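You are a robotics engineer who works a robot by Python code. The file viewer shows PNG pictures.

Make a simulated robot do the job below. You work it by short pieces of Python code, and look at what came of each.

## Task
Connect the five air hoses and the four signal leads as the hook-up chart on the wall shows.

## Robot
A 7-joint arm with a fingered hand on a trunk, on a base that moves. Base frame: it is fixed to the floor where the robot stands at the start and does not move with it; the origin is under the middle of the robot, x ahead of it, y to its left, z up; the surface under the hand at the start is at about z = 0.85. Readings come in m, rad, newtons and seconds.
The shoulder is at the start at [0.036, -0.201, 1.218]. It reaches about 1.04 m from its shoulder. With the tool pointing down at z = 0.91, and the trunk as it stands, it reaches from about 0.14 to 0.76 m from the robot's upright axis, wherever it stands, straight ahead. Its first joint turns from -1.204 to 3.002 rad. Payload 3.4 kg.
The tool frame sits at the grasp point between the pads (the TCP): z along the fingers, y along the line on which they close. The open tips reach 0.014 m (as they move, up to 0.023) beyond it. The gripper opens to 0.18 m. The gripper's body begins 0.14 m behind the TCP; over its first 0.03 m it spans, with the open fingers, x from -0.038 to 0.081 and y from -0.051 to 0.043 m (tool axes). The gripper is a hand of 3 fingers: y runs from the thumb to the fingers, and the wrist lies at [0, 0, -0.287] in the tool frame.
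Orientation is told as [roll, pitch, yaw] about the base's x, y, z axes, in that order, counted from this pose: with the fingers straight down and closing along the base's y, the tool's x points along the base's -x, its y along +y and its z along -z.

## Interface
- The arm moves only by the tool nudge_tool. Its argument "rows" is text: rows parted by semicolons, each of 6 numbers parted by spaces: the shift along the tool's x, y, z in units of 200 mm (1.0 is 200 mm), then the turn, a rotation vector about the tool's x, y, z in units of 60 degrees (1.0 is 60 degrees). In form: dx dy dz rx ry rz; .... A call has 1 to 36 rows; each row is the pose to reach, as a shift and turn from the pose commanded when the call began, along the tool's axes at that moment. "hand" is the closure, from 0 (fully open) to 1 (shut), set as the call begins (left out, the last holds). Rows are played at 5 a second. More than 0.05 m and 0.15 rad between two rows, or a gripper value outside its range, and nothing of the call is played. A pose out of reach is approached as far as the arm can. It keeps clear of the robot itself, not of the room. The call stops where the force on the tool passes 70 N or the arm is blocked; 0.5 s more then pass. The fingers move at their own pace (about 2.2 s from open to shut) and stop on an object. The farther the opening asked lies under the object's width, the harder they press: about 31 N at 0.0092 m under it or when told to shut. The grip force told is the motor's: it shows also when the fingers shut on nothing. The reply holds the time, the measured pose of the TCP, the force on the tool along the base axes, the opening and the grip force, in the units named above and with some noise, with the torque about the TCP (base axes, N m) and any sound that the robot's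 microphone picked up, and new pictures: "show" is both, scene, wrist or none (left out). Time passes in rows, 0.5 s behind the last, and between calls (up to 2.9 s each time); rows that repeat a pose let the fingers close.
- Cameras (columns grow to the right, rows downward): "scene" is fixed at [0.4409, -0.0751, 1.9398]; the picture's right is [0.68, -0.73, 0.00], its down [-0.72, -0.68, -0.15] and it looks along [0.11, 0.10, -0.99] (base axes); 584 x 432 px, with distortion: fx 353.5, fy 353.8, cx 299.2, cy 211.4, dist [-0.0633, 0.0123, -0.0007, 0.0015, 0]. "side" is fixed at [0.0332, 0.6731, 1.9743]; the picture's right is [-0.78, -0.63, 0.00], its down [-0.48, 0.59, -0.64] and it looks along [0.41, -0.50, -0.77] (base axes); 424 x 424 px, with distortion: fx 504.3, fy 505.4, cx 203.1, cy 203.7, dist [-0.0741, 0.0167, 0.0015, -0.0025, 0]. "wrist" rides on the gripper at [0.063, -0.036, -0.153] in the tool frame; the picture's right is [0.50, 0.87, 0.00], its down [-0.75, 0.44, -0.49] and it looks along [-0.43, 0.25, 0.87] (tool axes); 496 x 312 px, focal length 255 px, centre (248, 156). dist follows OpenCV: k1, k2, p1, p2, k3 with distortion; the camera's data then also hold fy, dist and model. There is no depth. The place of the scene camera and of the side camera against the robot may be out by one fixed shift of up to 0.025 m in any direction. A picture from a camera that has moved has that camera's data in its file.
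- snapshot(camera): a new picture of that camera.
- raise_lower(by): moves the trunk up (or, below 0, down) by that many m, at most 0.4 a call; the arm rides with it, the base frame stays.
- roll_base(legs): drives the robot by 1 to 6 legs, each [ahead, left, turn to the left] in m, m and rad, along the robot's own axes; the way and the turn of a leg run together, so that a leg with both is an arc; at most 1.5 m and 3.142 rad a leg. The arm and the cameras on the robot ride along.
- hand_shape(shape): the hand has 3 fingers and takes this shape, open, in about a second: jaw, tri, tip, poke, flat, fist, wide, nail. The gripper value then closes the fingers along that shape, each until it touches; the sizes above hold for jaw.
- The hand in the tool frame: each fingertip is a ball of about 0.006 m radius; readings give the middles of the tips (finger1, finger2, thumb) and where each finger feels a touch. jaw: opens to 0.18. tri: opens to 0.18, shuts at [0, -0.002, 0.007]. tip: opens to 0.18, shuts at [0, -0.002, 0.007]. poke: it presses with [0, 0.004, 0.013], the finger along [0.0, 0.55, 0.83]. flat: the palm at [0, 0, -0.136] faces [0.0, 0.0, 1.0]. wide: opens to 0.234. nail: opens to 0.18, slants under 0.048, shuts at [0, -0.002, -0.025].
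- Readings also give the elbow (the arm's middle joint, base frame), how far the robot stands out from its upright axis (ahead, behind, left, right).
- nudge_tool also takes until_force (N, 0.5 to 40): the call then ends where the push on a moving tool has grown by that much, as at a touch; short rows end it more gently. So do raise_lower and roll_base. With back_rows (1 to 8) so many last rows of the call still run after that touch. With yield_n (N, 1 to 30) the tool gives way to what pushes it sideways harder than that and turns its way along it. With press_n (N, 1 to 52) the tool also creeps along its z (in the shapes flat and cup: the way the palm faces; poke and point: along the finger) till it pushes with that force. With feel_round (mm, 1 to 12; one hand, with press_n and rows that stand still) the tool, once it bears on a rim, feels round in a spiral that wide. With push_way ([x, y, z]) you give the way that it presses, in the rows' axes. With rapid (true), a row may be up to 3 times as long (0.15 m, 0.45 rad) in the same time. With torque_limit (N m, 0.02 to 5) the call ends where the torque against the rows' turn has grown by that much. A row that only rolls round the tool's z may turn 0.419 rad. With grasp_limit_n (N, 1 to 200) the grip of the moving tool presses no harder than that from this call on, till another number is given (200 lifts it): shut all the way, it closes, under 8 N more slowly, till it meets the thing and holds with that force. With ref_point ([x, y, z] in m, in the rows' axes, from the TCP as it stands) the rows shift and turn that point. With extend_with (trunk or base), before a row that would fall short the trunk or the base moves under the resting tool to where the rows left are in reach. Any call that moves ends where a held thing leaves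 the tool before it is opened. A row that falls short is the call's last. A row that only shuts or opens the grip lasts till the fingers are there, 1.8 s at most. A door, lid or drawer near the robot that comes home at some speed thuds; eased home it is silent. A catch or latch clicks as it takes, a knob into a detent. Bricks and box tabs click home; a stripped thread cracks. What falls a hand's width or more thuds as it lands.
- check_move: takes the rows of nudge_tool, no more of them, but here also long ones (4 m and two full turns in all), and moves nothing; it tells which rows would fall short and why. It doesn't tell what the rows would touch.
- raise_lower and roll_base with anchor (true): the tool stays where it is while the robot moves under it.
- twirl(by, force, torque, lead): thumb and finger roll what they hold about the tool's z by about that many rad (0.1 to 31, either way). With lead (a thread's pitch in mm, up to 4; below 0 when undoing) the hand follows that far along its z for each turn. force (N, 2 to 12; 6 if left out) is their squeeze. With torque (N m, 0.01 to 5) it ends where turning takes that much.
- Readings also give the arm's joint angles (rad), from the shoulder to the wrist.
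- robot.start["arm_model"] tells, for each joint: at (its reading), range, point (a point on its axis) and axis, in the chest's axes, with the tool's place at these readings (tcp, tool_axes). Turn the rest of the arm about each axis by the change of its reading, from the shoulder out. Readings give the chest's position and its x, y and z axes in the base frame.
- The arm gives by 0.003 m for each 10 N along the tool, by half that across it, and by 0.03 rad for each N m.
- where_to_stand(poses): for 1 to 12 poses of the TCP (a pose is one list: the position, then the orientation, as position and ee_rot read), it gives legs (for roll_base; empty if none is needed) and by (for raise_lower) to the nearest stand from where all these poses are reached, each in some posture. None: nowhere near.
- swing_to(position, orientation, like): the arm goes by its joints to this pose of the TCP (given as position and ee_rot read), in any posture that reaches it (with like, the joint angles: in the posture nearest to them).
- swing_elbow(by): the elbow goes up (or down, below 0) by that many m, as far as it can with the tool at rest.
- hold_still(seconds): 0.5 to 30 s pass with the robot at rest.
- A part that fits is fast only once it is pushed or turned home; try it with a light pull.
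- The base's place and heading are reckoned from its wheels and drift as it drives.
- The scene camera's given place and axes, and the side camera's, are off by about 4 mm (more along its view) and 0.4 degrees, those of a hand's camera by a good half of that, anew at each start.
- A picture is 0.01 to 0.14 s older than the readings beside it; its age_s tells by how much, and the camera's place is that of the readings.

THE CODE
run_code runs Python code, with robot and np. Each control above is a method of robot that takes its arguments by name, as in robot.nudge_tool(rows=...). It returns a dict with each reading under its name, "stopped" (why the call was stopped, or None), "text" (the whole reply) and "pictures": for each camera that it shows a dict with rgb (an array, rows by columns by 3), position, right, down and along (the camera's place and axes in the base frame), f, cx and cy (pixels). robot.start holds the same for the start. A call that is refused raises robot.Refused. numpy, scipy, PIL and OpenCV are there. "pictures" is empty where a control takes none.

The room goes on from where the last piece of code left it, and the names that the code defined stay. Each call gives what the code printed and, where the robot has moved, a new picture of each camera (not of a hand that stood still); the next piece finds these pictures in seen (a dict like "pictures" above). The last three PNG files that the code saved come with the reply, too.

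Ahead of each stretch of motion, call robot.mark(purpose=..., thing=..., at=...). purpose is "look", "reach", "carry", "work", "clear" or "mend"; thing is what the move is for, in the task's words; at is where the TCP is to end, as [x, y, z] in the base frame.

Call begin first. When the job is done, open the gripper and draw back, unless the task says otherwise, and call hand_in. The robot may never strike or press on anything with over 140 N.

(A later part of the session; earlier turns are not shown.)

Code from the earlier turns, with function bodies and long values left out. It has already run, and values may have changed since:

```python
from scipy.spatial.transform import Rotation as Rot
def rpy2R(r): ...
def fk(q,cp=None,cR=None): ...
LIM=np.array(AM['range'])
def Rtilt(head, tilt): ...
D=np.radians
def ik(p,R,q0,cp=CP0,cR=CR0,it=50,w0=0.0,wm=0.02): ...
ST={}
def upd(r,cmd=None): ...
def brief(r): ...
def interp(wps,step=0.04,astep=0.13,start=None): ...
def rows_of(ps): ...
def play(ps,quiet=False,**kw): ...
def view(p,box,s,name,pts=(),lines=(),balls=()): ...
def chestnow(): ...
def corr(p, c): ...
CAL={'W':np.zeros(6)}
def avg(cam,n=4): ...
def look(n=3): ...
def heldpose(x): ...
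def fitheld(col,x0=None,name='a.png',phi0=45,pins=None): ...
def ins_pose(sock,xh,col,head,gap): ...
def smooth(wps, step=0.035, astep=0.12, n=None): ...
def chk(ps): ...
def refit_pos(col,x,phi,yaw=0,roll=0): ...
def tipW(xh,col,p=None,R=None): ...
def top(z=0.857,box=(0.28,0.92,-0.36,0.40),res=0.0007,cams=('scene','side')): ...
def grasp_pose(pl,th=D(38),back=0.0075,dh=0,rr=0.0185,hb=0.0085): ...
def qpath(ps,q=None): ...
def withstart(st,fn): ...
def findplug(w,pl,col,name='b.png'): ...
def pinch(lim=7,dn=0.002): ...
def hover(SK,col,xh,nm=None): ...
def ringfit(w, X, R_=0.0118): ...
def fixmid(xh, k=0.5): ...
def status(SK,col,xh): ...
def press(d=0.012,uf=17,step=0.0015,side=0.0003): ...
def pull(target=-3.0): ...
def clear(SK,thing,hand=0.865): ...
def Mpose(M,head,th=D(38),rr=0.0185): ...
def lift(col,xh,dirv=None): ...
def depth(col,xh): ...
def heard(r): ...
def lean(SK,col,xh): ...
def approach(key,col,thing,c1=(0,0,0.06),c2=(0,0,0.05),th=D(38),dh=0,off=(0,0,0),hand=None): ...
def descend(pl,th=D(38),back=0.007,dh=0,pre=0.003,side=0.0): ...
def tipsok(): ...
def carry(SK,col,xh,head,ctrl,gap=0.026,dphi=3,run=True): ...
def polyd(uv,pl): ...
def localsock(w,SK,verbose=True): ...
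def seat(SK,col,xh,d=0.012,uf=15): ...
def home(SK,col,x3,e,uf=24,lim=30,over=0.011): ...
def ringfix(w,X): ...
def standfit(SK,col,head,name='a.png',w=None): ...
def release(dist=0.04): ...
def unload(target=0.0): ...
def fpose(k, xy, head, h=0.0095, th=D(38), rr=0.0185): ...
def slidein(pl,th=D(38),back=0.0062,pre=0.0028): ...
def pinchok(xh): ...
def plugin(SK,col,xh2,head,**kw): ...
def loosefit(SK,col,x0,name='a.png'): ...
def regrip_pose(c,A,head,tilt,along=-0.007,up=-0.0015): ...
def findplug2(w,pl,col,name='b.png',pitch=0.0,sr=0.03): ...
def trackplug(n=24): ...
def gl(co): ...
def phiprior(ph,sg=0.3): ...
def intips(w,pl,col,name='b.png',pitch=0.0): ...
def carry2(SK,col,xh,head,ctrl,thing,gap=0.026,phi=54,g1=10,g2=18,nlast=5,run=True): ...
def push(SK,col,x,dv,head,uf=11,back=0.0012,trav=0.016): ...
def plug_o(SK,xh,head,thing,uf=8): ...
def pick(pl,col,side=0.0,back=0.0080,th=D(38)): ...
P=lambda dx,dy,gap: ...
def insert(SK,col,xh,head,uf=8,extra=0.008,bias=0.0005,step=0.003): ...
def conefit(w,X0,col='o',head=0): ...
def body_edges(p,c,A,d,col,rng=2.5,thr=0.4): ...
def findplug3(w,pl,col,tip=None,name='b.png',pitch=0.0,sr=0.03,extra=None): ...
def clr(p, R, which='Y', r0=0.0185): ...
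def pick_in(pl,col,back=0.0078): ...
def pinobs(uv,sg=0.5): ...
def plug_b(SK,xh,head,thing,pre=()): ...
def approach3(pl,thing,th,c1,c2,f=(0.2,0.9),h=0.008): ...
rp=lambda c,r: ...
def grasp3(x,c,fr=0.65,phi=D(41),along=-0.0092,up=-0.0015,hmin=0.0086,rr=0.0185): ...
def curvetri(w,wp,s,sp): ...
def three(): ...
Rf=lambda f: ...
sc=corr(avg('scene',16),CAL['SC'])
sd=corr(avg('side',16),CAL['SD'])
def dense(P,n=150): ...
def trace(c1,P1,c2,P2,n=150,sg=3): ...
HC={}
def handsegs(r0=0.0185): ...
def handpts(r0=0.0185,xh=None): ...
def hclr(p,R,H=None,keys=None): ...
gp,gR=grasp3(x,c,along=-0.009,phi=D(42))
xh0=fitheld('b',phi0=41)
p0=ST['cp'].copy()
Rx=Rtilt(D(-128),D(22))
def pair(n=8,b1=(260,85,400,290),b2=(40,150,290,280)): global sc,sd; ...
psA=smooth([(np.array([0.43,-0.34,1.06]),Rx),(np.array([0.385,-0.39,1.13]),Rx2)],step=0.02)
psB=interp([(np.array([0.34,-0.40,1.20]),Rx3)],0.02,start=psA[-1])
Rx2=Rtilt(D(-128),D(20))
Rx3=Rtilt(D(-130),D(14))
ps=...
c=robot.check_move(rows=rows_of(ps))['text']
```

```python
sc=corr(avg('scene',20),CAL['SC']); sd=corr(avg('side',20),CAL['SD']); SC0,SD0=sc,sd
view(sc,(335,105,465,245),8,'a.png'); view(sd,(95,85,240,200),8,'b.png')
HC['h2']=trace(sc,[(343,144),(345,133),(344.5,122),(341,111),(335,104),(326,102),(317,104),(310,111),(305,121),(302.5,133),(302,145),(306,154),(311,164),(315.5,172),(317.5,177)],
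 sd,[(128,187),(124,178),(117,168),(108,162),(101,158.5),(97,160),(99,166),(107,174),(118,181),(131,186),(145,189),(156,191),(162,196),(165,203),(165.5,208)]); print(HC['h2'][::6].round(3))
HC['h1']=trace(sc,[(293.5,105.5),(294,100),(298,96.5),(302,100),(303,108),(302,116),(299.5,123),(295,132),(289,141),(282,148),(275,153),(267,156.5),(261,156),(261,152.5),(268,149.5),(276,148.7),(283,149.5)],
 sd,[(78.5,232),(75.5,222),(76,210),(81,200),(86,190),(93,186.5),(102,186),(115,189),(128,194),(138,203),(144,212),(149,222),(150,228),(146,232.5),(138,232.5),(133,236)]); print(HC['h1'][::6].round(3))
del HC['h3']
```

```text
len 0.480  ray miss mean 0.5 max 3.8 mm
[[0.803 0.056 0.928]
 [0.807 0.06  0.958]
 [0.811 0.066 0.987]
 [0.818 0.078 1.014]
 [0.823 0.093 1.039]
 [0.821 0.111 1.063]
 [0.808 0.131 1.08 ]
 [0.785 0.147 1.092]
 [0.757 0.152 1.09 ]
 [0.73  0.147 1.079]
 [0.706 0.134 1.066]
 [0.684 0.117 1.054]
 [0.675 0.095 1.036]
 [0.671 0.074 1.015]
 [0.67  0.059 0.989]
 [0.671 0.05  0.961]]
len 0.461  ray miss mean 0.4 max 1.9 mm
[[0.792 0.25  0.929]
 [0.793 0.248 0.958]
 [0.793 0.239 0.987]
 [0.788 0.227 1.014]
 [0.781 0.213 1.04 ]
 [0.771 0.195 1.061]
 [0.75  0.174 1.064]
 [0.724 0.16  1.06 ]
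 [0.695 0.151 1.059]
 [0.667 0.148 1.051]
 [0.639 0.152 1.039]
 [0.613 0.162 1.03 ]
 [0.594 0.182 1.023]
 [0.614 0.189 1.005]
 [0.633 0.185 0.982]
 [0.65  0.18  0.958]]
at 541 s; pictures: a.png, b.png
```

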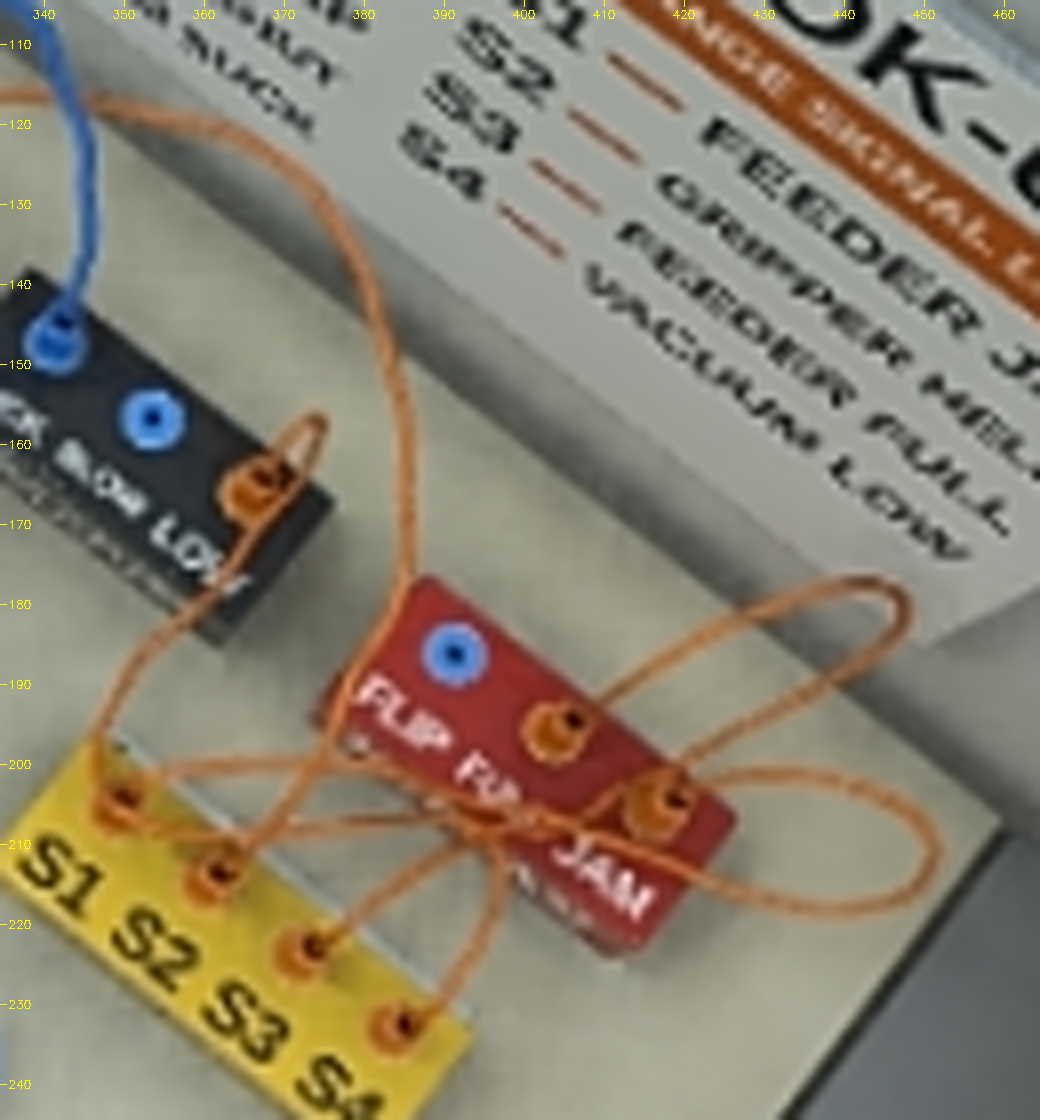

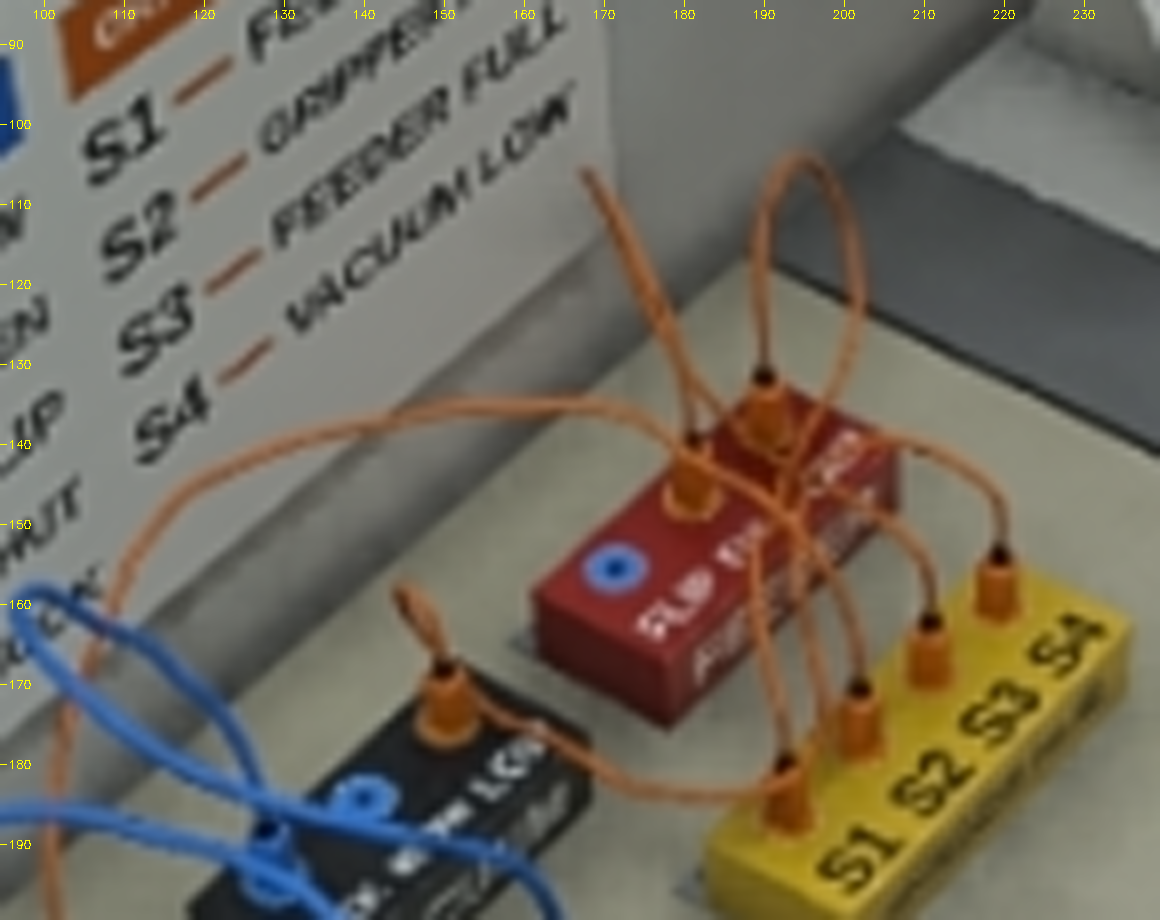

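```python
HC['o4']=trace(sc,[(362,213.5),(367,209),(374,200),(379,189),(385,178),(385.5,163),(383,147),(378,134),(370,124),(358,119.5),(345,117.5),(335,117),(324,118.5),(319,121.5),(317.5,125)],
 sd,[(202.5,170),(200,161),(195,151),(188,145),(180,140),(172,136),(160,135),(146,136),(132,139),(119,145),(112,153),(107,165),(103,176),(101,188),(102,199),(104,209)])
HC['o3']=trace(sc,[(368.5,164),(371,158.5),(374.5,156.5),(374,161),(369,168),(362,177),(354,185),(348,194),(346.5,201),(350,206),(357,209),(370,208.5),(385,207),(394,207.5),(397.5,213),(396,221),(391,229),(385.5,232.5)],
 sd,[(150,167.5),(148,162),(144.5,158),(146,162),(153,171),(162,177),(172,182.5),(183,184.5),(193,183),(197,177),(196,166),(194.5,155),(195,146),(200,140.5),(207,139.5),(215,143),(219,149),(219.5,153.5)])
HC['o2']=trace(sc,[(350,204),(356,201.5),(368,200),(381,201),(395,205),(410,210),(424,215.5),(438,218),(449,216),(452,210),(447,204),(435,201),(425,202),(419,204.5)],
 sd,[(193,179.5),(191,169),(189,158),(190,150),(194,142),(199,133),(202,123),(201,112),(198,105),(194.5,103.5),(191,108),(189.5,118),(190,131)])
HC['o1']=trace(sc,[(373.5,223),(380,218),(390,211),(400,207.5),(409,205),(420,199),(435,192),(446,185),(447.5,179),(441,177),(428,181),(415,189),(406.5,194.5)],
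 sd,[(211,162),(209,154),(203,148),(195,143),(186,138),(179,129),(173,116),(168,106),(171,111),(177,123),(180.5,132),(181.5,139.5)])
for k in ('o4','o3','o2','o1'): print(k,HC[k][::7].round(3).tolist())
w=look(6); x0=xh0.copy(); x0[3]=D(48); xh=fitheld('b',x0)
```

```text
len 0.489  ray miss mean 0.6 max 1.4 mm
len 0.459  ray miss mean 0.6 max 1.6 mm
len 0.466  ray miss mean 0.5 max 2.4 mm
len 0.484  ray miss mean 0.4 max 1.6 mm
o4 [[0.682, -0.126, 0.931], [0.694, -0.127, 0.963], [0.716, -0.123, 0.99], [0.744, -0.113, 1.008], [0.777, -0.104, 1.016], [0.804, -0.082, 1.019], [0.827, -0.056, 1.019], [0.848, -0.028, 1.018], [0.861, 0.004, 1.016], [0.866, 0.036, 1.005], [0.85, 0.066, 1.009], [0.838, 0.095, 0.996], [0.828, 0.121, 0.976], [0.807, 0.144, 0.96]]
o3 [[0.808, -0.041, 0.924], [0.825, -0.043, 0.935], [0.817, -0.05, 0.903], [0.784, -0.052, 0.893], [0.749, -0.052, 0.894], [0.715, -0.054, 0.902], [0.684, -0.066, 0.91], [0.68, -0.098, 0.911], [0.702, -0.126, 0.912], [0.727, -0.15, 0.915], [0.749, -0.173, 0.929], [0.743, -0.198, 0.95], [0.713, -0.213, 0.953], [0.688, -0.214, 0.93]]
o2 [[0.68, -0.083, 0.927], [0.702, -0.099, 0.946], [0.727, -0.123, 0.941], [0.747, -0.151, 0.94], [0.762, -0.181, 0.935], [0.778, -0.208, 0.92], [0.793, -0.237, 0.908], [0.805, -0.27, 0.912], [0.823, -0.299, 0.915], [0.842, -0.317, 0.931], [0.851, -0.306, 0.963], [0.847, -0.274, 0.971], [0.828, -0.246, 0.969], [0.818, -0.235, 0.938]]
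o1 [[0.684, -0.169, 0.927], [0.705, -0.173, 0.951], [0.738, -0.182, 0.945], [0.766, -0.195, 0.929], [0.792, -0.209, 0.91], [0.821, -0.222, 0.895], [0.854, -0.233, 0.893], [0.885, -0.247, 0.901], [0.909, -0.255, 0.922], [0.912, -0.244, 0.955], [0.898, -0.226, 0.981], [0.873, -0.207, 0.995], [0.843, -0.195, 0.984], [0.82, -0.189, 0.959]]
held: phi 29.8 yaw 2.0 roll 0.0 sd [3.2 1.1 0.8] tips in plug frame mm [[-6.7, -10.8, 4.6], [-7.7, 10.8, 4.8], [3.7, -0.4, 10.4]] n 39 45 rms 0.7
at 544 s; pictures: a.png
```

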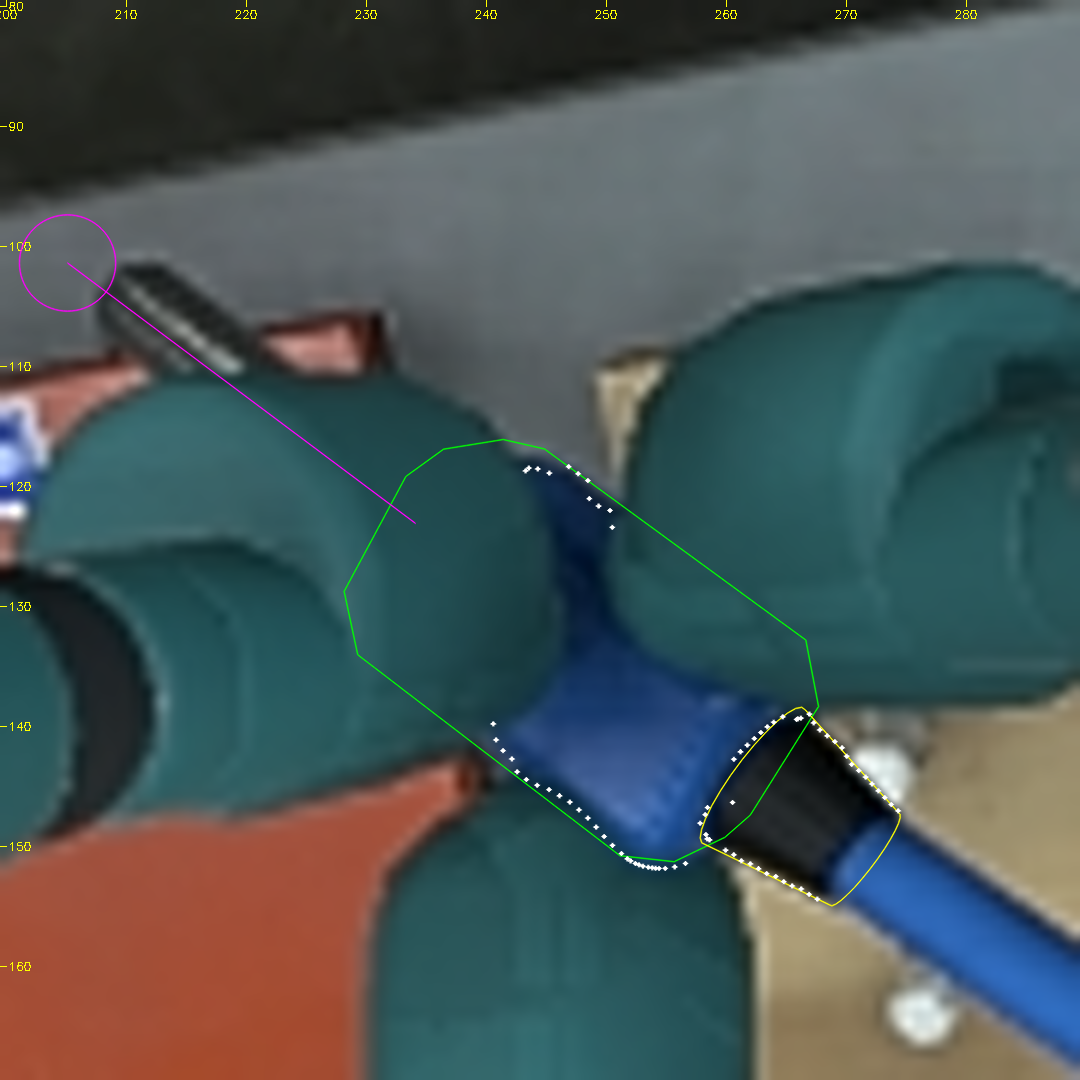

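```python
x0=xh0.copy(); x0[3]=D(42); xh=fitheld('b',x0,pins=pinobs(np.array([211.3,105.0]),0.12)); print(xh, ST['r']['fingertips'])
```

```text
held: phi 39.1 yaw 4.9 roll 0.4 sd [0.3 0.1 0.8] tips in plug frame mm [[-7.4, -10.9, 5.5], [-7.4, 10.8, 5.2], [2.4, -0.8, 12.6]] n 41 43 rms 0.99
[4.90359328e-04 1.39649059e-02 6.65327791e-03 6.81807194e-01 8.54535181e-02 7.32457652e-03] [[0.0109, 0.0055, 0.0066], [-0.0107, 0.007, 0.0055], [0.0001, -0.006, 0.0066]]
at 544 s; pictures: a.png
```

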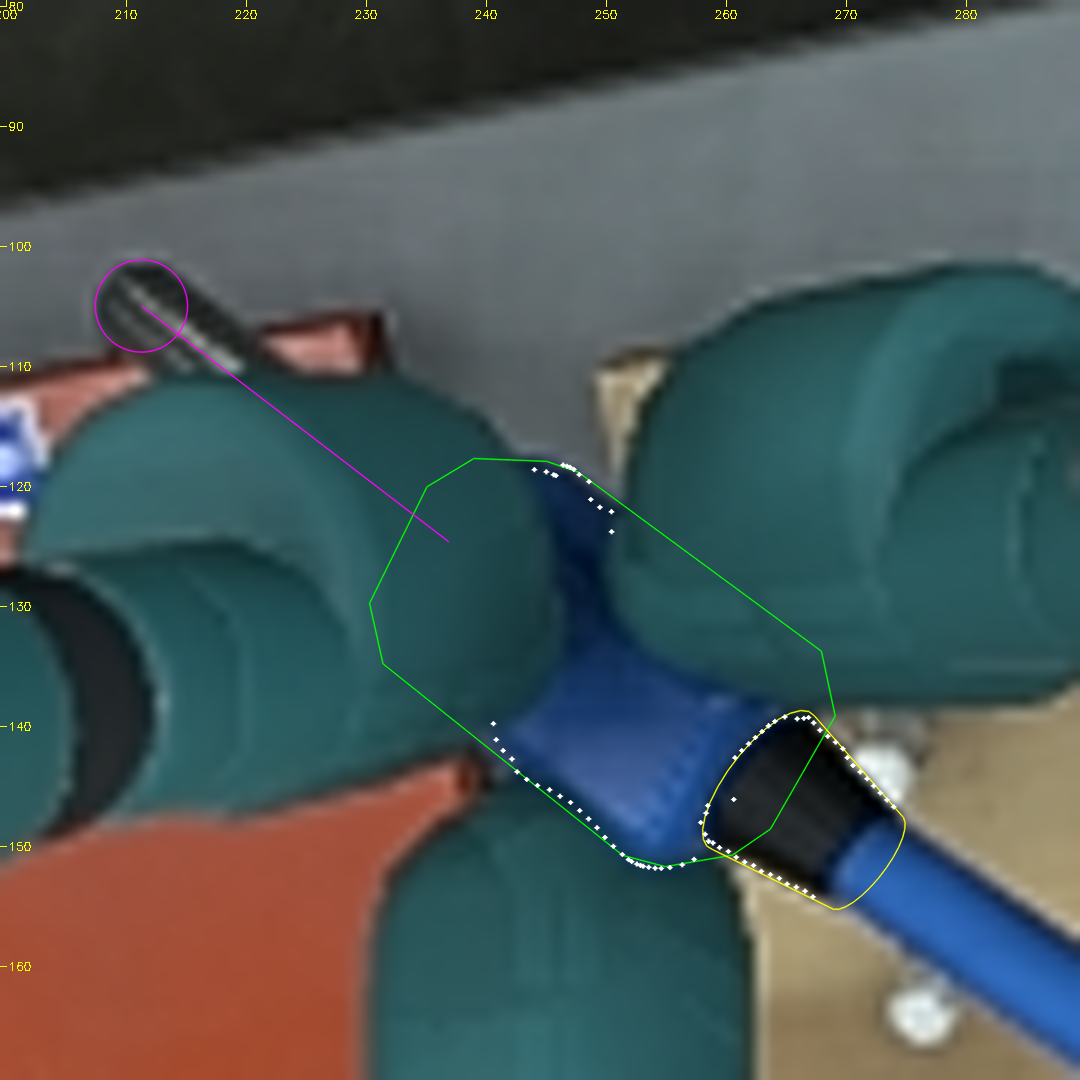

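```python
pl=np.array([0.455,0.255,D(104)]); gp,gR=grasp_pose(pl,D(39),0.007)
Rh=lambda h,t:Rtilt(D(h),D(t))
wps=[(np.array([0.335,-0.39,1.28]),Rh(-135,14)),(np.array([0.36,-0.22,1.31]),Rh(-165,12)),(np.array([0.37,-0.02,1.28]),Rh(-210,14)),(np.array([0.42,0.18,1.18]),Rh(-245,24)),(np.array([0.45,0.255,1.02]),Rh(-256,39)),(gp+[0,0,0.05],gR)]
ps=smooth(wps,step=0.035,astep=0.11)
print(len(ps),robot.check_move(rows=rows_of(ps))['text'])
for (p,R),(q,e,m,el) in list(zip(ps,qpath(ps)))[::3]: print(p.round(3),(p-R[:,2]*0.287).round(3),np.round(q,2),round(float(np.max(np.abs(e))),4),np.round(el,2))
```

```text
27 every row is in reach
fingertips at the last pose, as now bent (base frame): [[0.472, 0.252, 0.913], [0.452, 0.245, 0.913], [0.46, 0.258, 0.921]]
[ 0.333 -0.406  1.185] [ 0.379 -0.353  1.463] [ 0.98  2.23 -1.06  2.25  1.74 -1.6  -0.51] 0.0 [ 0.01 -0.38  1.51]
[ 0.343 -0.331  1.25 ] [ 0.399 -0.292  1.529] [ 0.73  2.28 -0.67  2.26  2.04 -1.63 -0.17] 0.0 [ 0.04 -0.35  1.57]
[ 0.355 -0.235  1.268] [ 0.422 -0.219  1.546] [ 0.56  2.24 -0.38  2.3   2.26 -1.63  0.33] 0.0 [ 0.08 -0.35  1.59]
[ 0.367 -0.141  1.261] [ 0.443 -0.151  1.538] [ 0.36  2.15 -0.1   2.32  2.39 -1.57  0.86] 0.0 [ 0.14 -0.35  1.59]
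[ 0.382 -0.045  1.237] [ 0.46  -0.087  1.51 ] [ 0.04  2.03  0.25  2.35  2.41 -1.46  1.38] 0.0 [ 0.21 -0.35  1.56]
[0.399 0.048 1.196] [ 0.474 -0.029  1.462] [-0.38  2.04  0.57  2.38  2.34 -1.21  1.81] 0.0 [ 0.27 -0.32  1.55]
[0.417 0.132 1.139] [0.483 0.02  1.394] [-0.66  2.19  0.64  2.38  2.25 -0.84  2.1 ] 0.0 [ 0.33 -0.27  1.55]
[0.435 0.201 1.064] [0.49  0.056 1.306] [-0.9   2.36  0.61  2.33  2.1  -0.45  2.35] 0.0 [ 0.4  -0.21  1.54]
[0.451 0.244 0.971] [0.497 0.074 1.198] [-1.15  2.54  0.52  2.2   1.98 -0.09  2.47] 0.0 [ 0.45 -0.14  1.49]
at 547 s; pictures: scene, wrist, side
```

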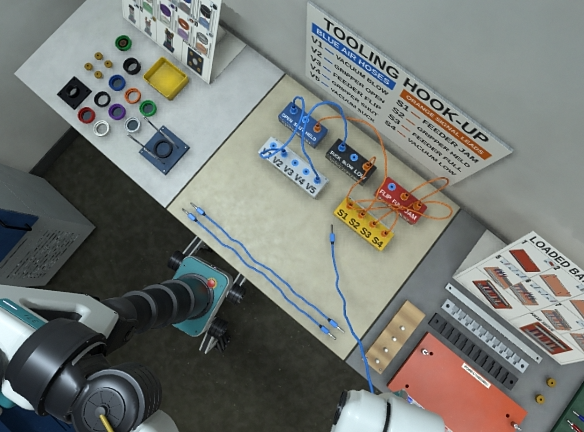

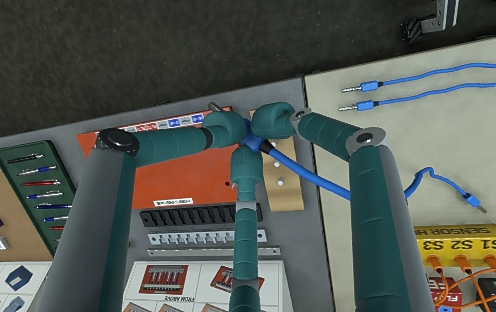

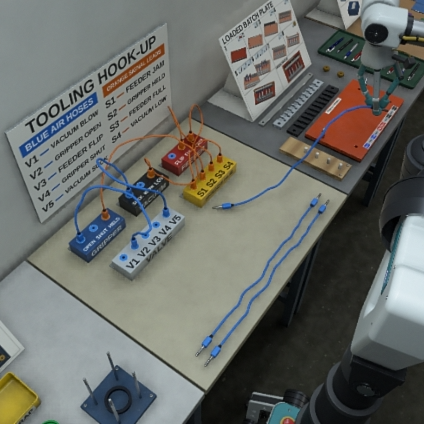

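```python
wps=[(np.array([0.345,-0.39,1.25]),Rh(-135,14)),(np.array([0.38,-0.24,1.27]),Rh(-165,12)),(np.array([0.40,-0.04,1.22]),Rh(-210,14)),(np.array([0.43,0.17,1.12]),Rh(-245,24)),(np.array([0.45,0.255,1.0]),Rh(-256,39)),(gp+[0,0,0.05],gR)]
ps=smooth(wps,step=0.035,astep=0.11); c=robot.check_move(rows=rows_of(ps))['text']; print(len(ps),c)
if c.startswith('every'):
    robot.mark(purpose='mend',thing='air hose V4-GRIPPER SHUT: lay it out on the free bench for a fresh grip',at=gp.tolist())
    r=play(ps[:13]); REST=ps[13:]; top()
```

```text
26 every row is in reach
fingertips at the last pose, as now bent (base frame): [[0.472, 0.252, 0.913], [0.452, 0.245, 0.913], [0.46, 0.258, 0.921]]
t 553.5 stop None p [0.4041, -0.0493, 1.1867] rpy [-0.322, 0.042, -1.985] F [-1.1, 0.6, -1.5] T [0.04, 0.04, 0.02] w 0.011 gf 10.3
   tips [[0.0111, 0.0059, 0.0076], [-0.0107, 0.007, 0.0055], [0.0003, -0.0056, 0.0059]] q [-0.103, 1.897, 0.298, 2.363, 2.251, -1.459, 1.466]
   > touch: [[0.0075, 0.0061, 0.0065], [-0.0072, 0.0068, 0.006], [0.0028, -0.0046, 0.0107]]
   > joints allow a turn about the tool's z of: [2.094, -4.538]
   > stops so far: 1, the hardest at 72 N
at 556 s; pictures: scene, wrist, side, t1.png, t2.png
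```

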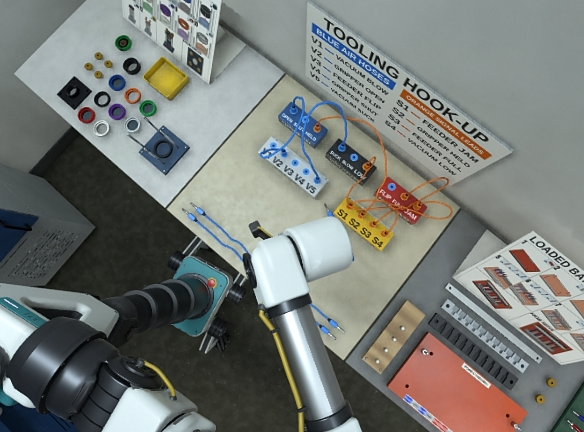

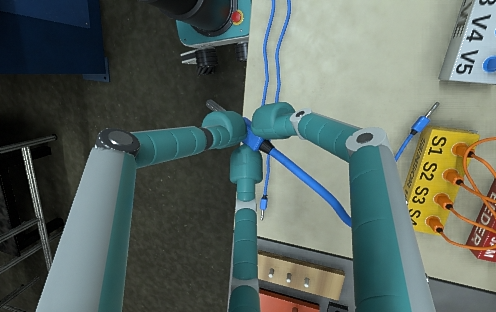

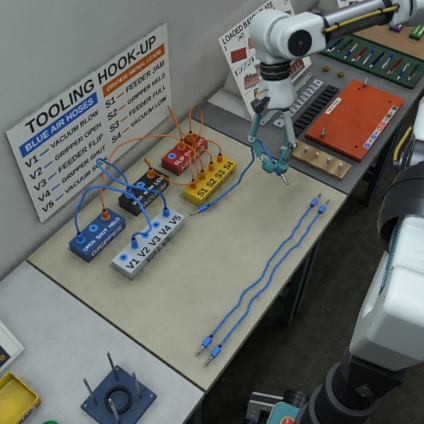

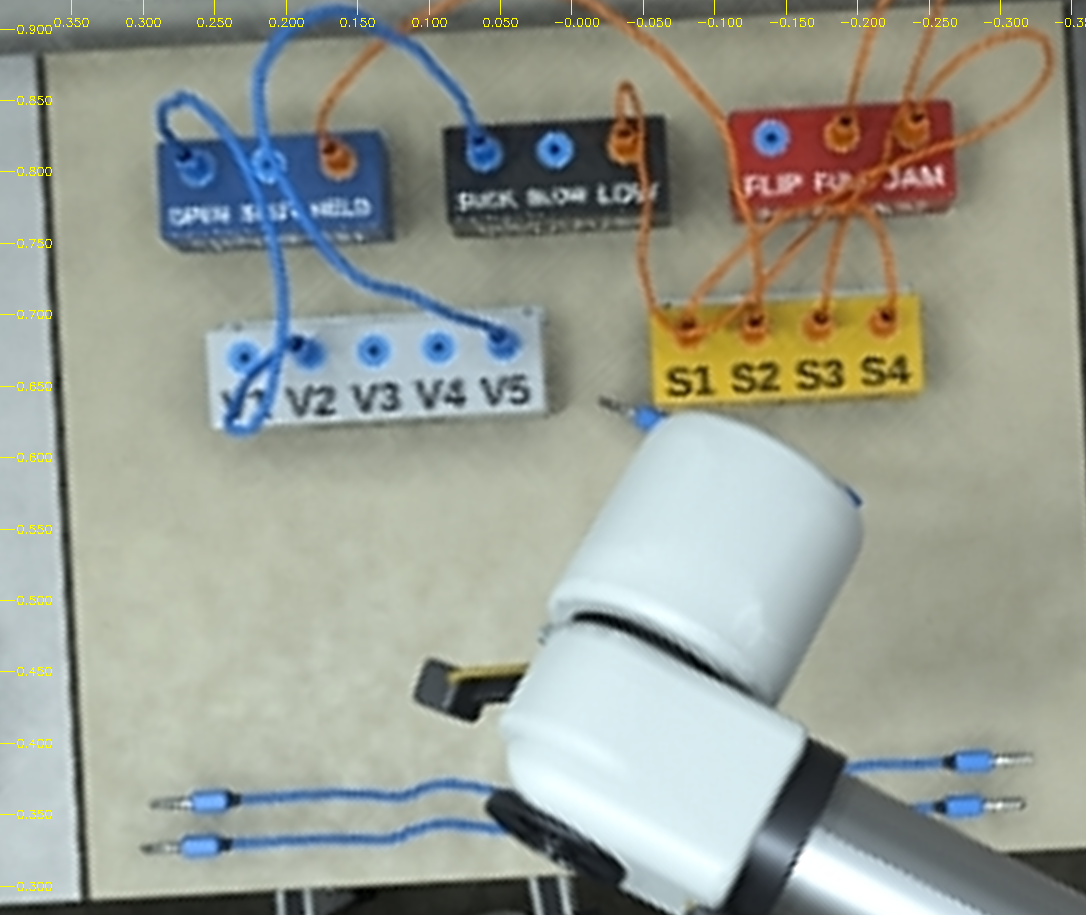

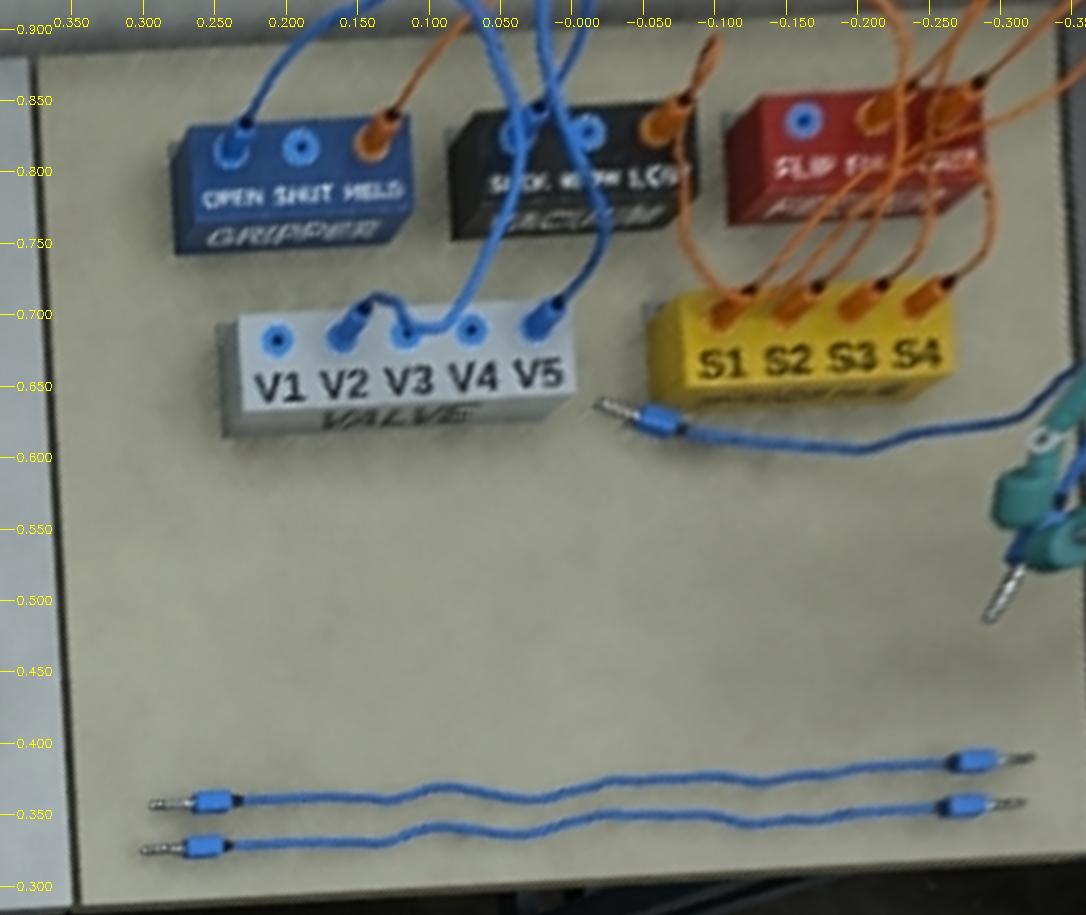

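```python
cp_,cR_=chestnow(); qn=np.array(ST['r']['joint angles'])
def showswing(p,R,like,q0=qn):
    q1,e,m,el=ik(p,R,like,cp_,cR_,it=60,wm=0.003); print('target q',q1.round(2),'err',round(e,4))
    for t in np.linspace(0,1,9):
        P,Rr,pts,_=fk(q0+(q1-q0)*t,cp_,cR_); print('  ',P.round(3),'z',Rr[:,2].round(2),'thumb side',round(np.degrees(np.arctan2(-Rr[1,1],-Rr[0,1]))),'elbow',pts[3].round(2))
    return q1
showswing(np.array([0.40,0.02,1.33]),Rh(-235,20),np.array([1.9,1.3,-1.8,2.3,1.9,-1.6,2.0]))
showswing(np.array([0.43,0.18,1.2]),Rh(-250,30),np.array([1.9,1.0,-2.1,2.2,1.5,-0.9,2.6]))
# self-motion at the present pose
def selfmotion(p,R,q,n=26,sgn=-1):
    q=q.copy(); out=[]; prev=None
    for k in range(n*5):
        t,Rt,pts,axs=fk(q,cp_,cR_); J=np.vstack([np.cross(axs,t-pts).T,0.3*axs.T]); nv=np.linalg.svd(J)[2][-1]
        if prev is None: nv*=np.sign(nv[2])*sgn
        else: nv*=np.sign(nv@prev)
        prev=nv; e=np.r_[p-t,0.3*Rot.from_matrix(R@Rt.T).as_rotvec()]; q=q+np.linalg.pinv(J)@e+nv*0.03
        if k%10==0: print('  ',q.round(2),pts[3].round(2),'ok' if ((q>LIM[:,0])&(q<LIM[:,1])).all() else 'LIMIT')
selfmotion(ST['p'],ST['R'],qn)
```

```text
target q [ 2.26  1.33 -1.55  2.25  2.44 -1.74  2.34] err 0.0
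   [ 0.399 -0.045  1.19 ] z [-0.27  0.16 -0.95] thumb side 157 elbow [ 0.23 -0.36  1.51]
   [ 0.401 -0.054  1.205] z [-0.24  0.25 -0.94] thumb side 148 elbow [ 0.2  -0.38  1.48]
   [ 0.402 -0.051  1.218] z [-0.22  0.33 -0.92] thumb side 142 elbow [ 0.19 -0.39  1.45]
   [ 0.402 -0.039  1.231] z [-0.22  0.4  -0.89] thumb side 138 elbow [ 0.19 -0.39  1.42]
   [ 0.403 -0.021  1.245] z [-0.23  0.44 -0.87] thumb side 135 elbow [ 0.21 -0.39  1.4 ]
   [ 0.403 -0.003  1.263] z [-0.24  0.45 -0.86] thumb side 134 elbow [ 0.23 -0.38  1.39]
   [0.403 0.012 1.283] z [-0.25  0.42 -0.87] thumb side 132 elbow [ 0.26 -0.37  1.4 ]
   [0.401 0.021 1.306] z [-0.23  0.36 -0.9 ] thumb side 129 elbow [ 0.28 -0.36  1.42]
   [0.4  0.02 1.33] z [-0.2   0.28 -0.94] thumb side 125 elbow [ 0.28 -0.35  1.46]
target q [ 2.13  1.11 -1.91  2.38  2.11 -1.05  2.62] err 0.0
   [ 0.399 -0.045  1.19 ] z [-0.27  0.16 -0.95] thumb side 157 elbow [ 0.23 -0.36  1.51]
   [ 0.407 -0.037  1.184] z [-0.23  0.3  -0.93] thumb side 146 elbow [ 0.21 -0.38  1.47]
   [ 0.415 -0.012  1.179] z [-0.2   0.43 -0.88] thumb side 138 elbow [ 0.2  -0.39  1.43]
   [0.422 0.027 1.179] z [-0.19  0.53 -0.82] thumb side 133 elbow [ 0.22 -0.39  1.4 ]
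   [0.425 0.073 1.184] z [-0.2   0.6  -0.78] thumb side 129 elbow [ 0.25 -0.38  1.37]
   [0.425 0.118 1.191] z [-0.22  0.62 -0.75] thumb side 126 elbow [ 0.28 -0.36  1.37]
   [0.421 0.155 1.197] z [-0.24  0.6  -0.77] thumb side 122 elbow [ 0.32 -0.34  1.39]
   [0.421 0.177 1.2  ] z [-0.22  0.55 -0.81] thumb side 116 elbow [ 0.34 -0.32  1.42]
   [0.43 0.18 1.2 ] z [-0.17  0.47 -0.87] thumb side 110 elbow [ 0.35 -0.3   1.48]
   [-0.09  1.9   0.27  2.35  2.25 -1.45  1.44] [ 0.23 -0.36  1.51] ok
   [-0.06  2.08  0.15  2.34  2.33 -1.3   1.32] [ 0.23 -0.34  1.56] ok
   [-0.07  2.26  0.07  2.32  2.45 -1.17  1.19] [ 0.22 -0.3   1.62] ok
   [-0.1   2.43  0.01  2.3   2.59 -1.06  1.03] [ 0.22 -0.25  1.66] ok
   [-0.14  2.59 -0.04  2.28  2.75 -0.98  0.87] [ 0.23 -0.2   1.7 ] LIMIT
   [-0.19  2.73 -0.1   2.25  2.91 -0.93  0.69] [ 0.23 -0.15  1.72] LIMIT
   [-0.24  2.87 -0.16  2.21  3.09 -0.91  0.5 ] [ 0.24 -0.1   1.73] LIMIT
   [-0.3   3.   -0.23  2.18  3.26 -0.92  0.32] [ 0.25 -0.05  1.73] LIMIT
   [-0.36  3.12 -0.31  2.15  3.43 -0.96  0.14] [ 0.26 -0.    1.73] LIMIT
   [-0.44  3.24 -0.41  2.11  3.6  -1.02 -0.03] [0.28 0.05 1.72] LIMIT
   [-0.53  3.36 -0.53  2.09  3.75 -1.1  -0.19] [0.29 0.09 1.7 ] LIMIT
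   [-0.63  3.46 -0.66  2.07  3.88 -1.2  -0.33] [0.3  0.13 1.67] LIMIT
   [-0.76  3.56 -0.81  2.05  4.   -1.31 -0.45] [0.32 0.17 1.63] LIMIT
at 556 s; pictures: none, as the robot has not moved
```

```python
R00=rpy2R([0,0,0])
def R2rpy(R): return Rot.from_matrix(R@R00.T).as_euler('xyz')
print(np.abs(rpy2R(R2rpy(ST['R']))-ST['R']).max())
pT,RT=np.array([0.375,0.04,1.355]),Rh(-243,24)
q1=showswing(pT,RT,np.array([2.1,1.25,-1.6,2.3,2.3,-1.6,2.3]))
robot.mark(purpose='mend',thing='air hose V4-GRIPPER SHUT: lift it so that it hangs straight',at=pT.tolist())
r=robot.swing_to(position=pT.tolist(),orientation=R2rpy(RT).tolist(),like=q1.tolist()); upd(r,(pT,RT)); brief(r); top()
```

```text
2.220446049250313e-16
target q [ 2.3   1.35 -1.49  2.28  2.52 -1.69  2.53] err 0.0
   [ 0.399 -0.045  1.19 ] z [-0.27  0.16 -0.95] thumb side 157 elbow [ 0.23 -0.36  1.51]
   [ 0.4   -0.05   1.209] z [-0.24  0.25 -0.94] thumb side 147 elbow [ 0.2  -0.38  1.48]
   [ 0.4   -0.044  1.226] z [-0.21  0.35 -0.91] thumb side 140 elbow [ 0.19 -0.39  1.45]
   [ 0.399 -0.029  1.243] z [-0.21  0.43 -0.88] thumb side 135 elbow [ 0.19 -0.39  1.43]
   [ 0.398 -0.009  1.262] z [-0.21  0.48 -0.85] thumb side 131 elbow [ 0.21 -0.39  1.4 ]
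   [0.394 0.011 1.284] z [-0.22  0.49 -0.84] thumb side 129 elbow [ 0.23 -0.38  1.4 ]
   [0.389 0.027 1.307] z [-0.23  0.48 -0.85] thumb side 126 elbow [ 0.25 -0.38  1.4 ]
   [0.382 0.038 1.331] z [-0.22  0.43 -0.88] thumb side 122 elbow [ 0.27 -0.37  1.43]
   [0.375 0.04  1.355] z [-0.18  0.36 -0.91] thumb side 117 elbow [ 0.27 -0.36  1.46]
Traceback (most recent call last):
  File "code199", line 8, in <module>
    r=robot.swing_to(position=pT.tolist(),orientation=R2rpy(RT).tolist(),like=q1.tolist()); upd(r,(pT,RT)); brief(r); top()
Refused: it found no way there; nothing moved
at 556 s; pictures: scene, wrist, side
```

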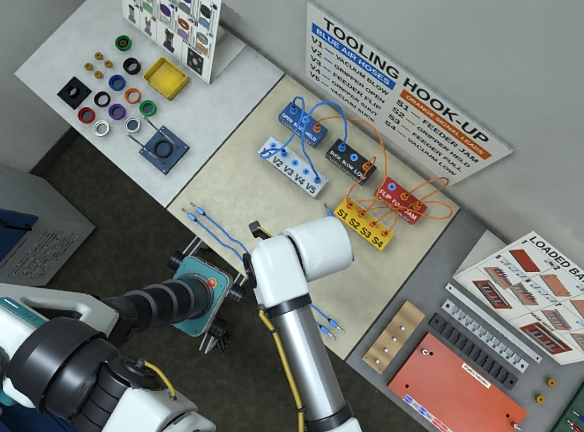

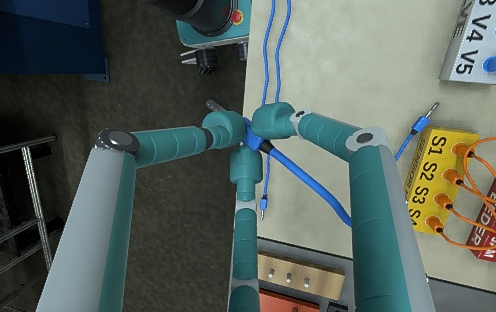

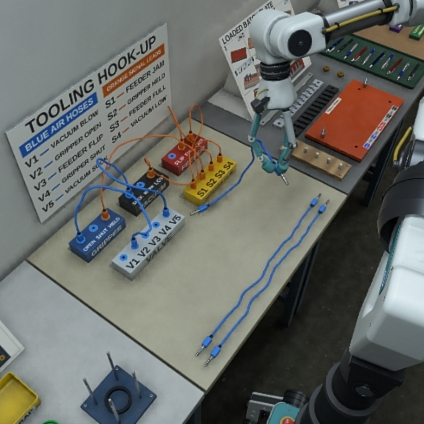

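```python
pT,RT=np.array([0.375,0.02,1.345]),Rh(-238,26)
ps=smooth([(np.array([0.385,-0.04,1.28]),Rh(-215,22)),(pT,RT)],step=0.025,astep=0.09)
print(len(ps),robot.check_move(rows=rows_of(ps))['text'])
for (p,R),(q,e,m,el) in list(zip(ps,qpath(ps)))[::2]: print(p.round(3),(p-R[:,2]*0.287).round(3),np.round(q,2),round(float(np.max(np.abs(e))),4),np.round(el,2))
```

```text
9 every row is in reach
fingertips at the last pose, as now bent (base frame): [[0.389, 0.024, 1.337], [0.371, 0.012, 1.337], [0.375, 0.026, 1.342]]
[ 0.399 -0.048  1.199] [ 0.478 -0.095  1.47 ] [-0.05  1.93  0.25  2.35  2.29 -1.45  1.45] 0.0 [ 0.23 -0.36  1.52]
[ 0.391 -0.038  1.244] [ 0.474 -0.097  1.513] [ 0.01  1.95  0.31  2.3   2.42 -1.51  1.58] 0.0 [ 0.22 -0.36  1.53]
[ 0.384 -0.02   1.287] [ 0.466 -0.096  1.552] [ 0.03  1.92  0.43  2.27  2.52 -1.57  1.79] 0.0 [ 0.21 -0.36  1.53]
[0.378 0.002 1.323] [ 0.453 -0.092  1.584] [-0.01  1.89  0.59  2.25  2.58 -1.59  2.03] 0.0 [ 0.22 -0.36  1.52]
[0.375 0.02  1.345] [ 0.442 -0.087  1.603] [-0.07  1.86  0.74  2.25  2.6  -1.59  2.22] 0.0 [ 0.22 -0.36  1.51]
at 559 s; pictures: scene, wrist, side
```

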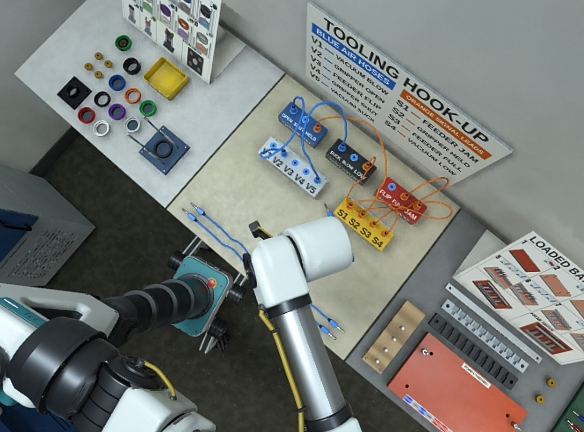

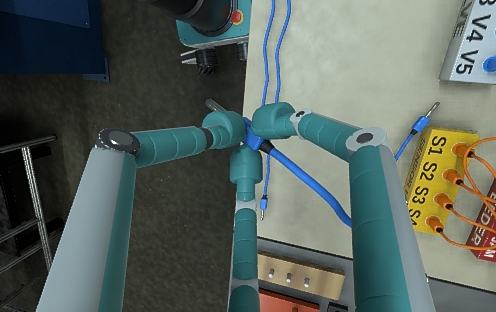

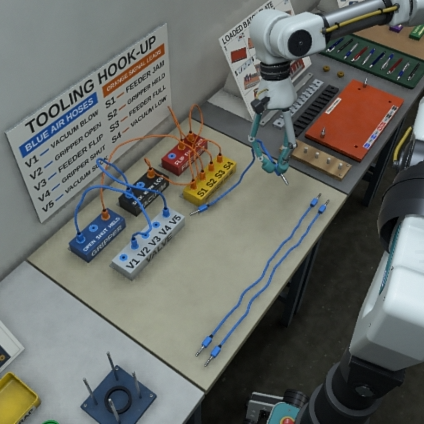

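```python
r=play(ps+[ps[-1]]*2); top()
```

```text
t 563.2 stop stopped in row 4: the held thing left the tool; the commanded pose is now the measured one p [0.3988, -0.0425, 1.2226] rpy [-0.354, 0.03, -2.076] F [-0.3, -0.6, 0.2] T [0.03, 0.04, 0.0] w 0.0 gf 1.9
   tips [[0.0079, 0.003, 0.0082], [-0.0079, 0.0039, 0.008], [0.0002, -0.0039, 0.0068]] q [-0.042, 1.936, 0.323, 2.327, 2.368, -1.491, 1.538]
   > joints allow a turn about the tool's z of: [1.92, -4.712]
   > heard: thud
   > stops so far: 1, the hardest at 72 N
   > stopped in row 4: the held thing left the tool; the commanded pose is now the measured one
at 565 s; pictures: scene, wrist, side, t1.png, t2.png
```

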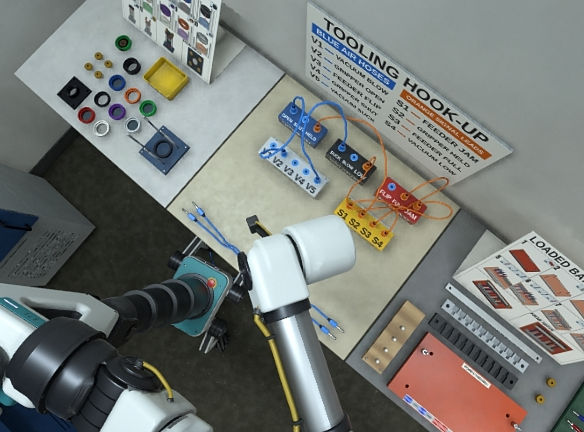

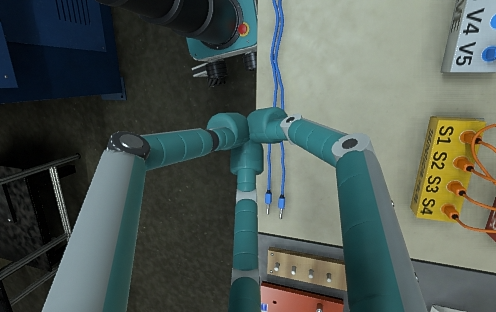

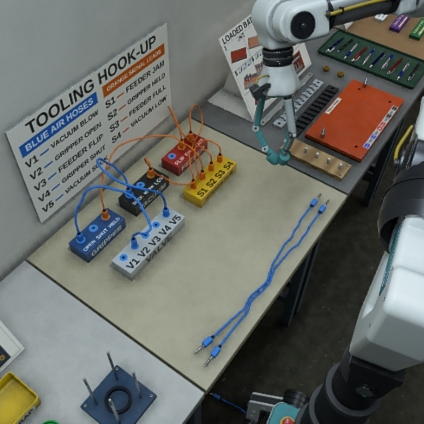

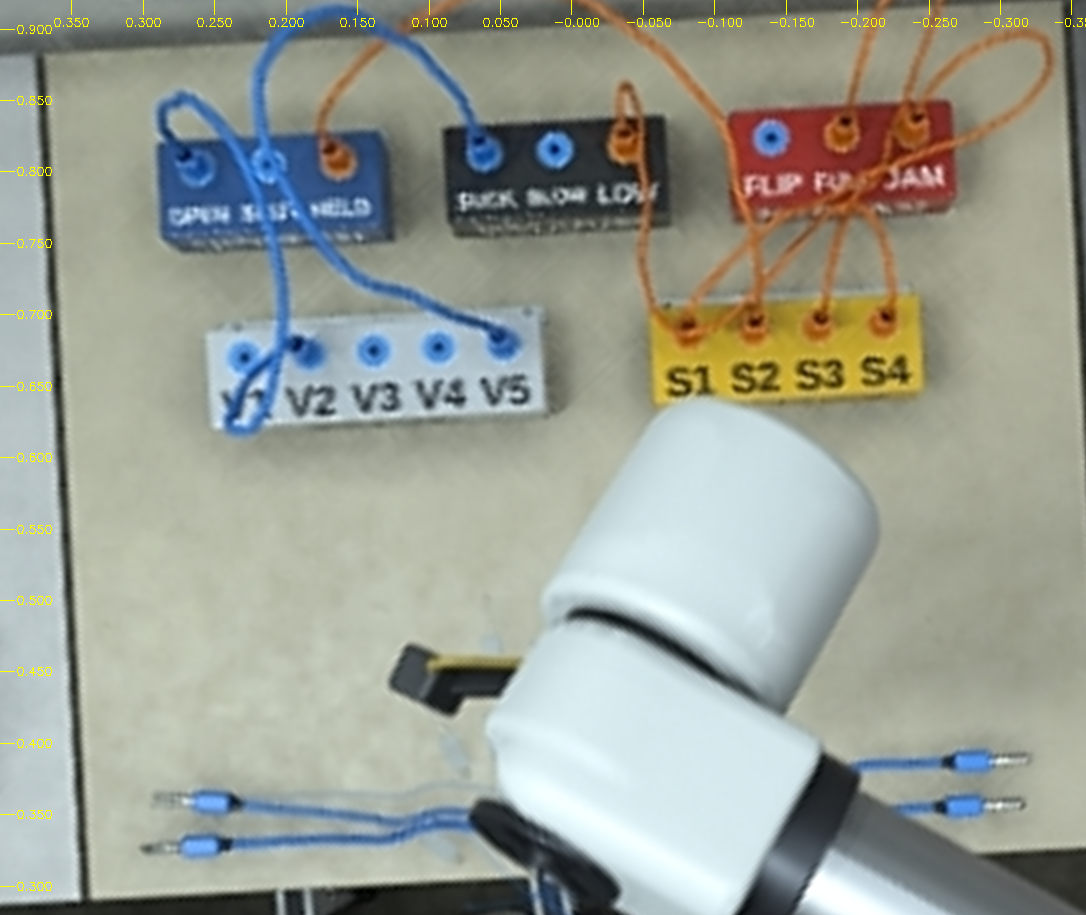

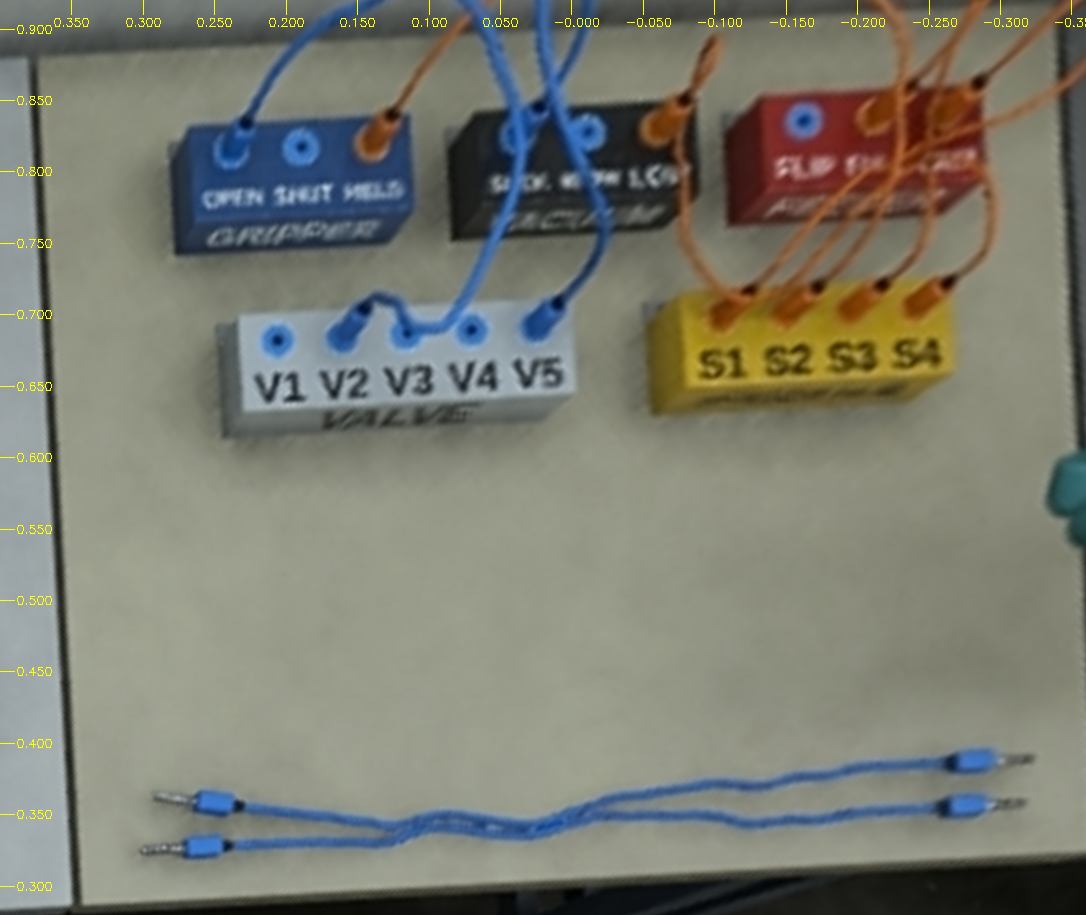

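```python
sc=corr(avg('scene',12),CAL['SC']); sd=corr(avg('side',12),CAL['SD']); w=look(6)
def bright(p,g=0.55):
    q=dict(p); q['rgb']=(255*(p['rgb']/255.)**g).astype(np.uint8); return q
view(bright(sd),(160,300,340,424),6,'a.png'); view(bright(sc),(130,220,350,400),5,'b.png'); view(bright(w),(100,0,340,160),4.5,'c.png')
```

```text
at 565 s; pictures: a.png, b.png, c.png
```

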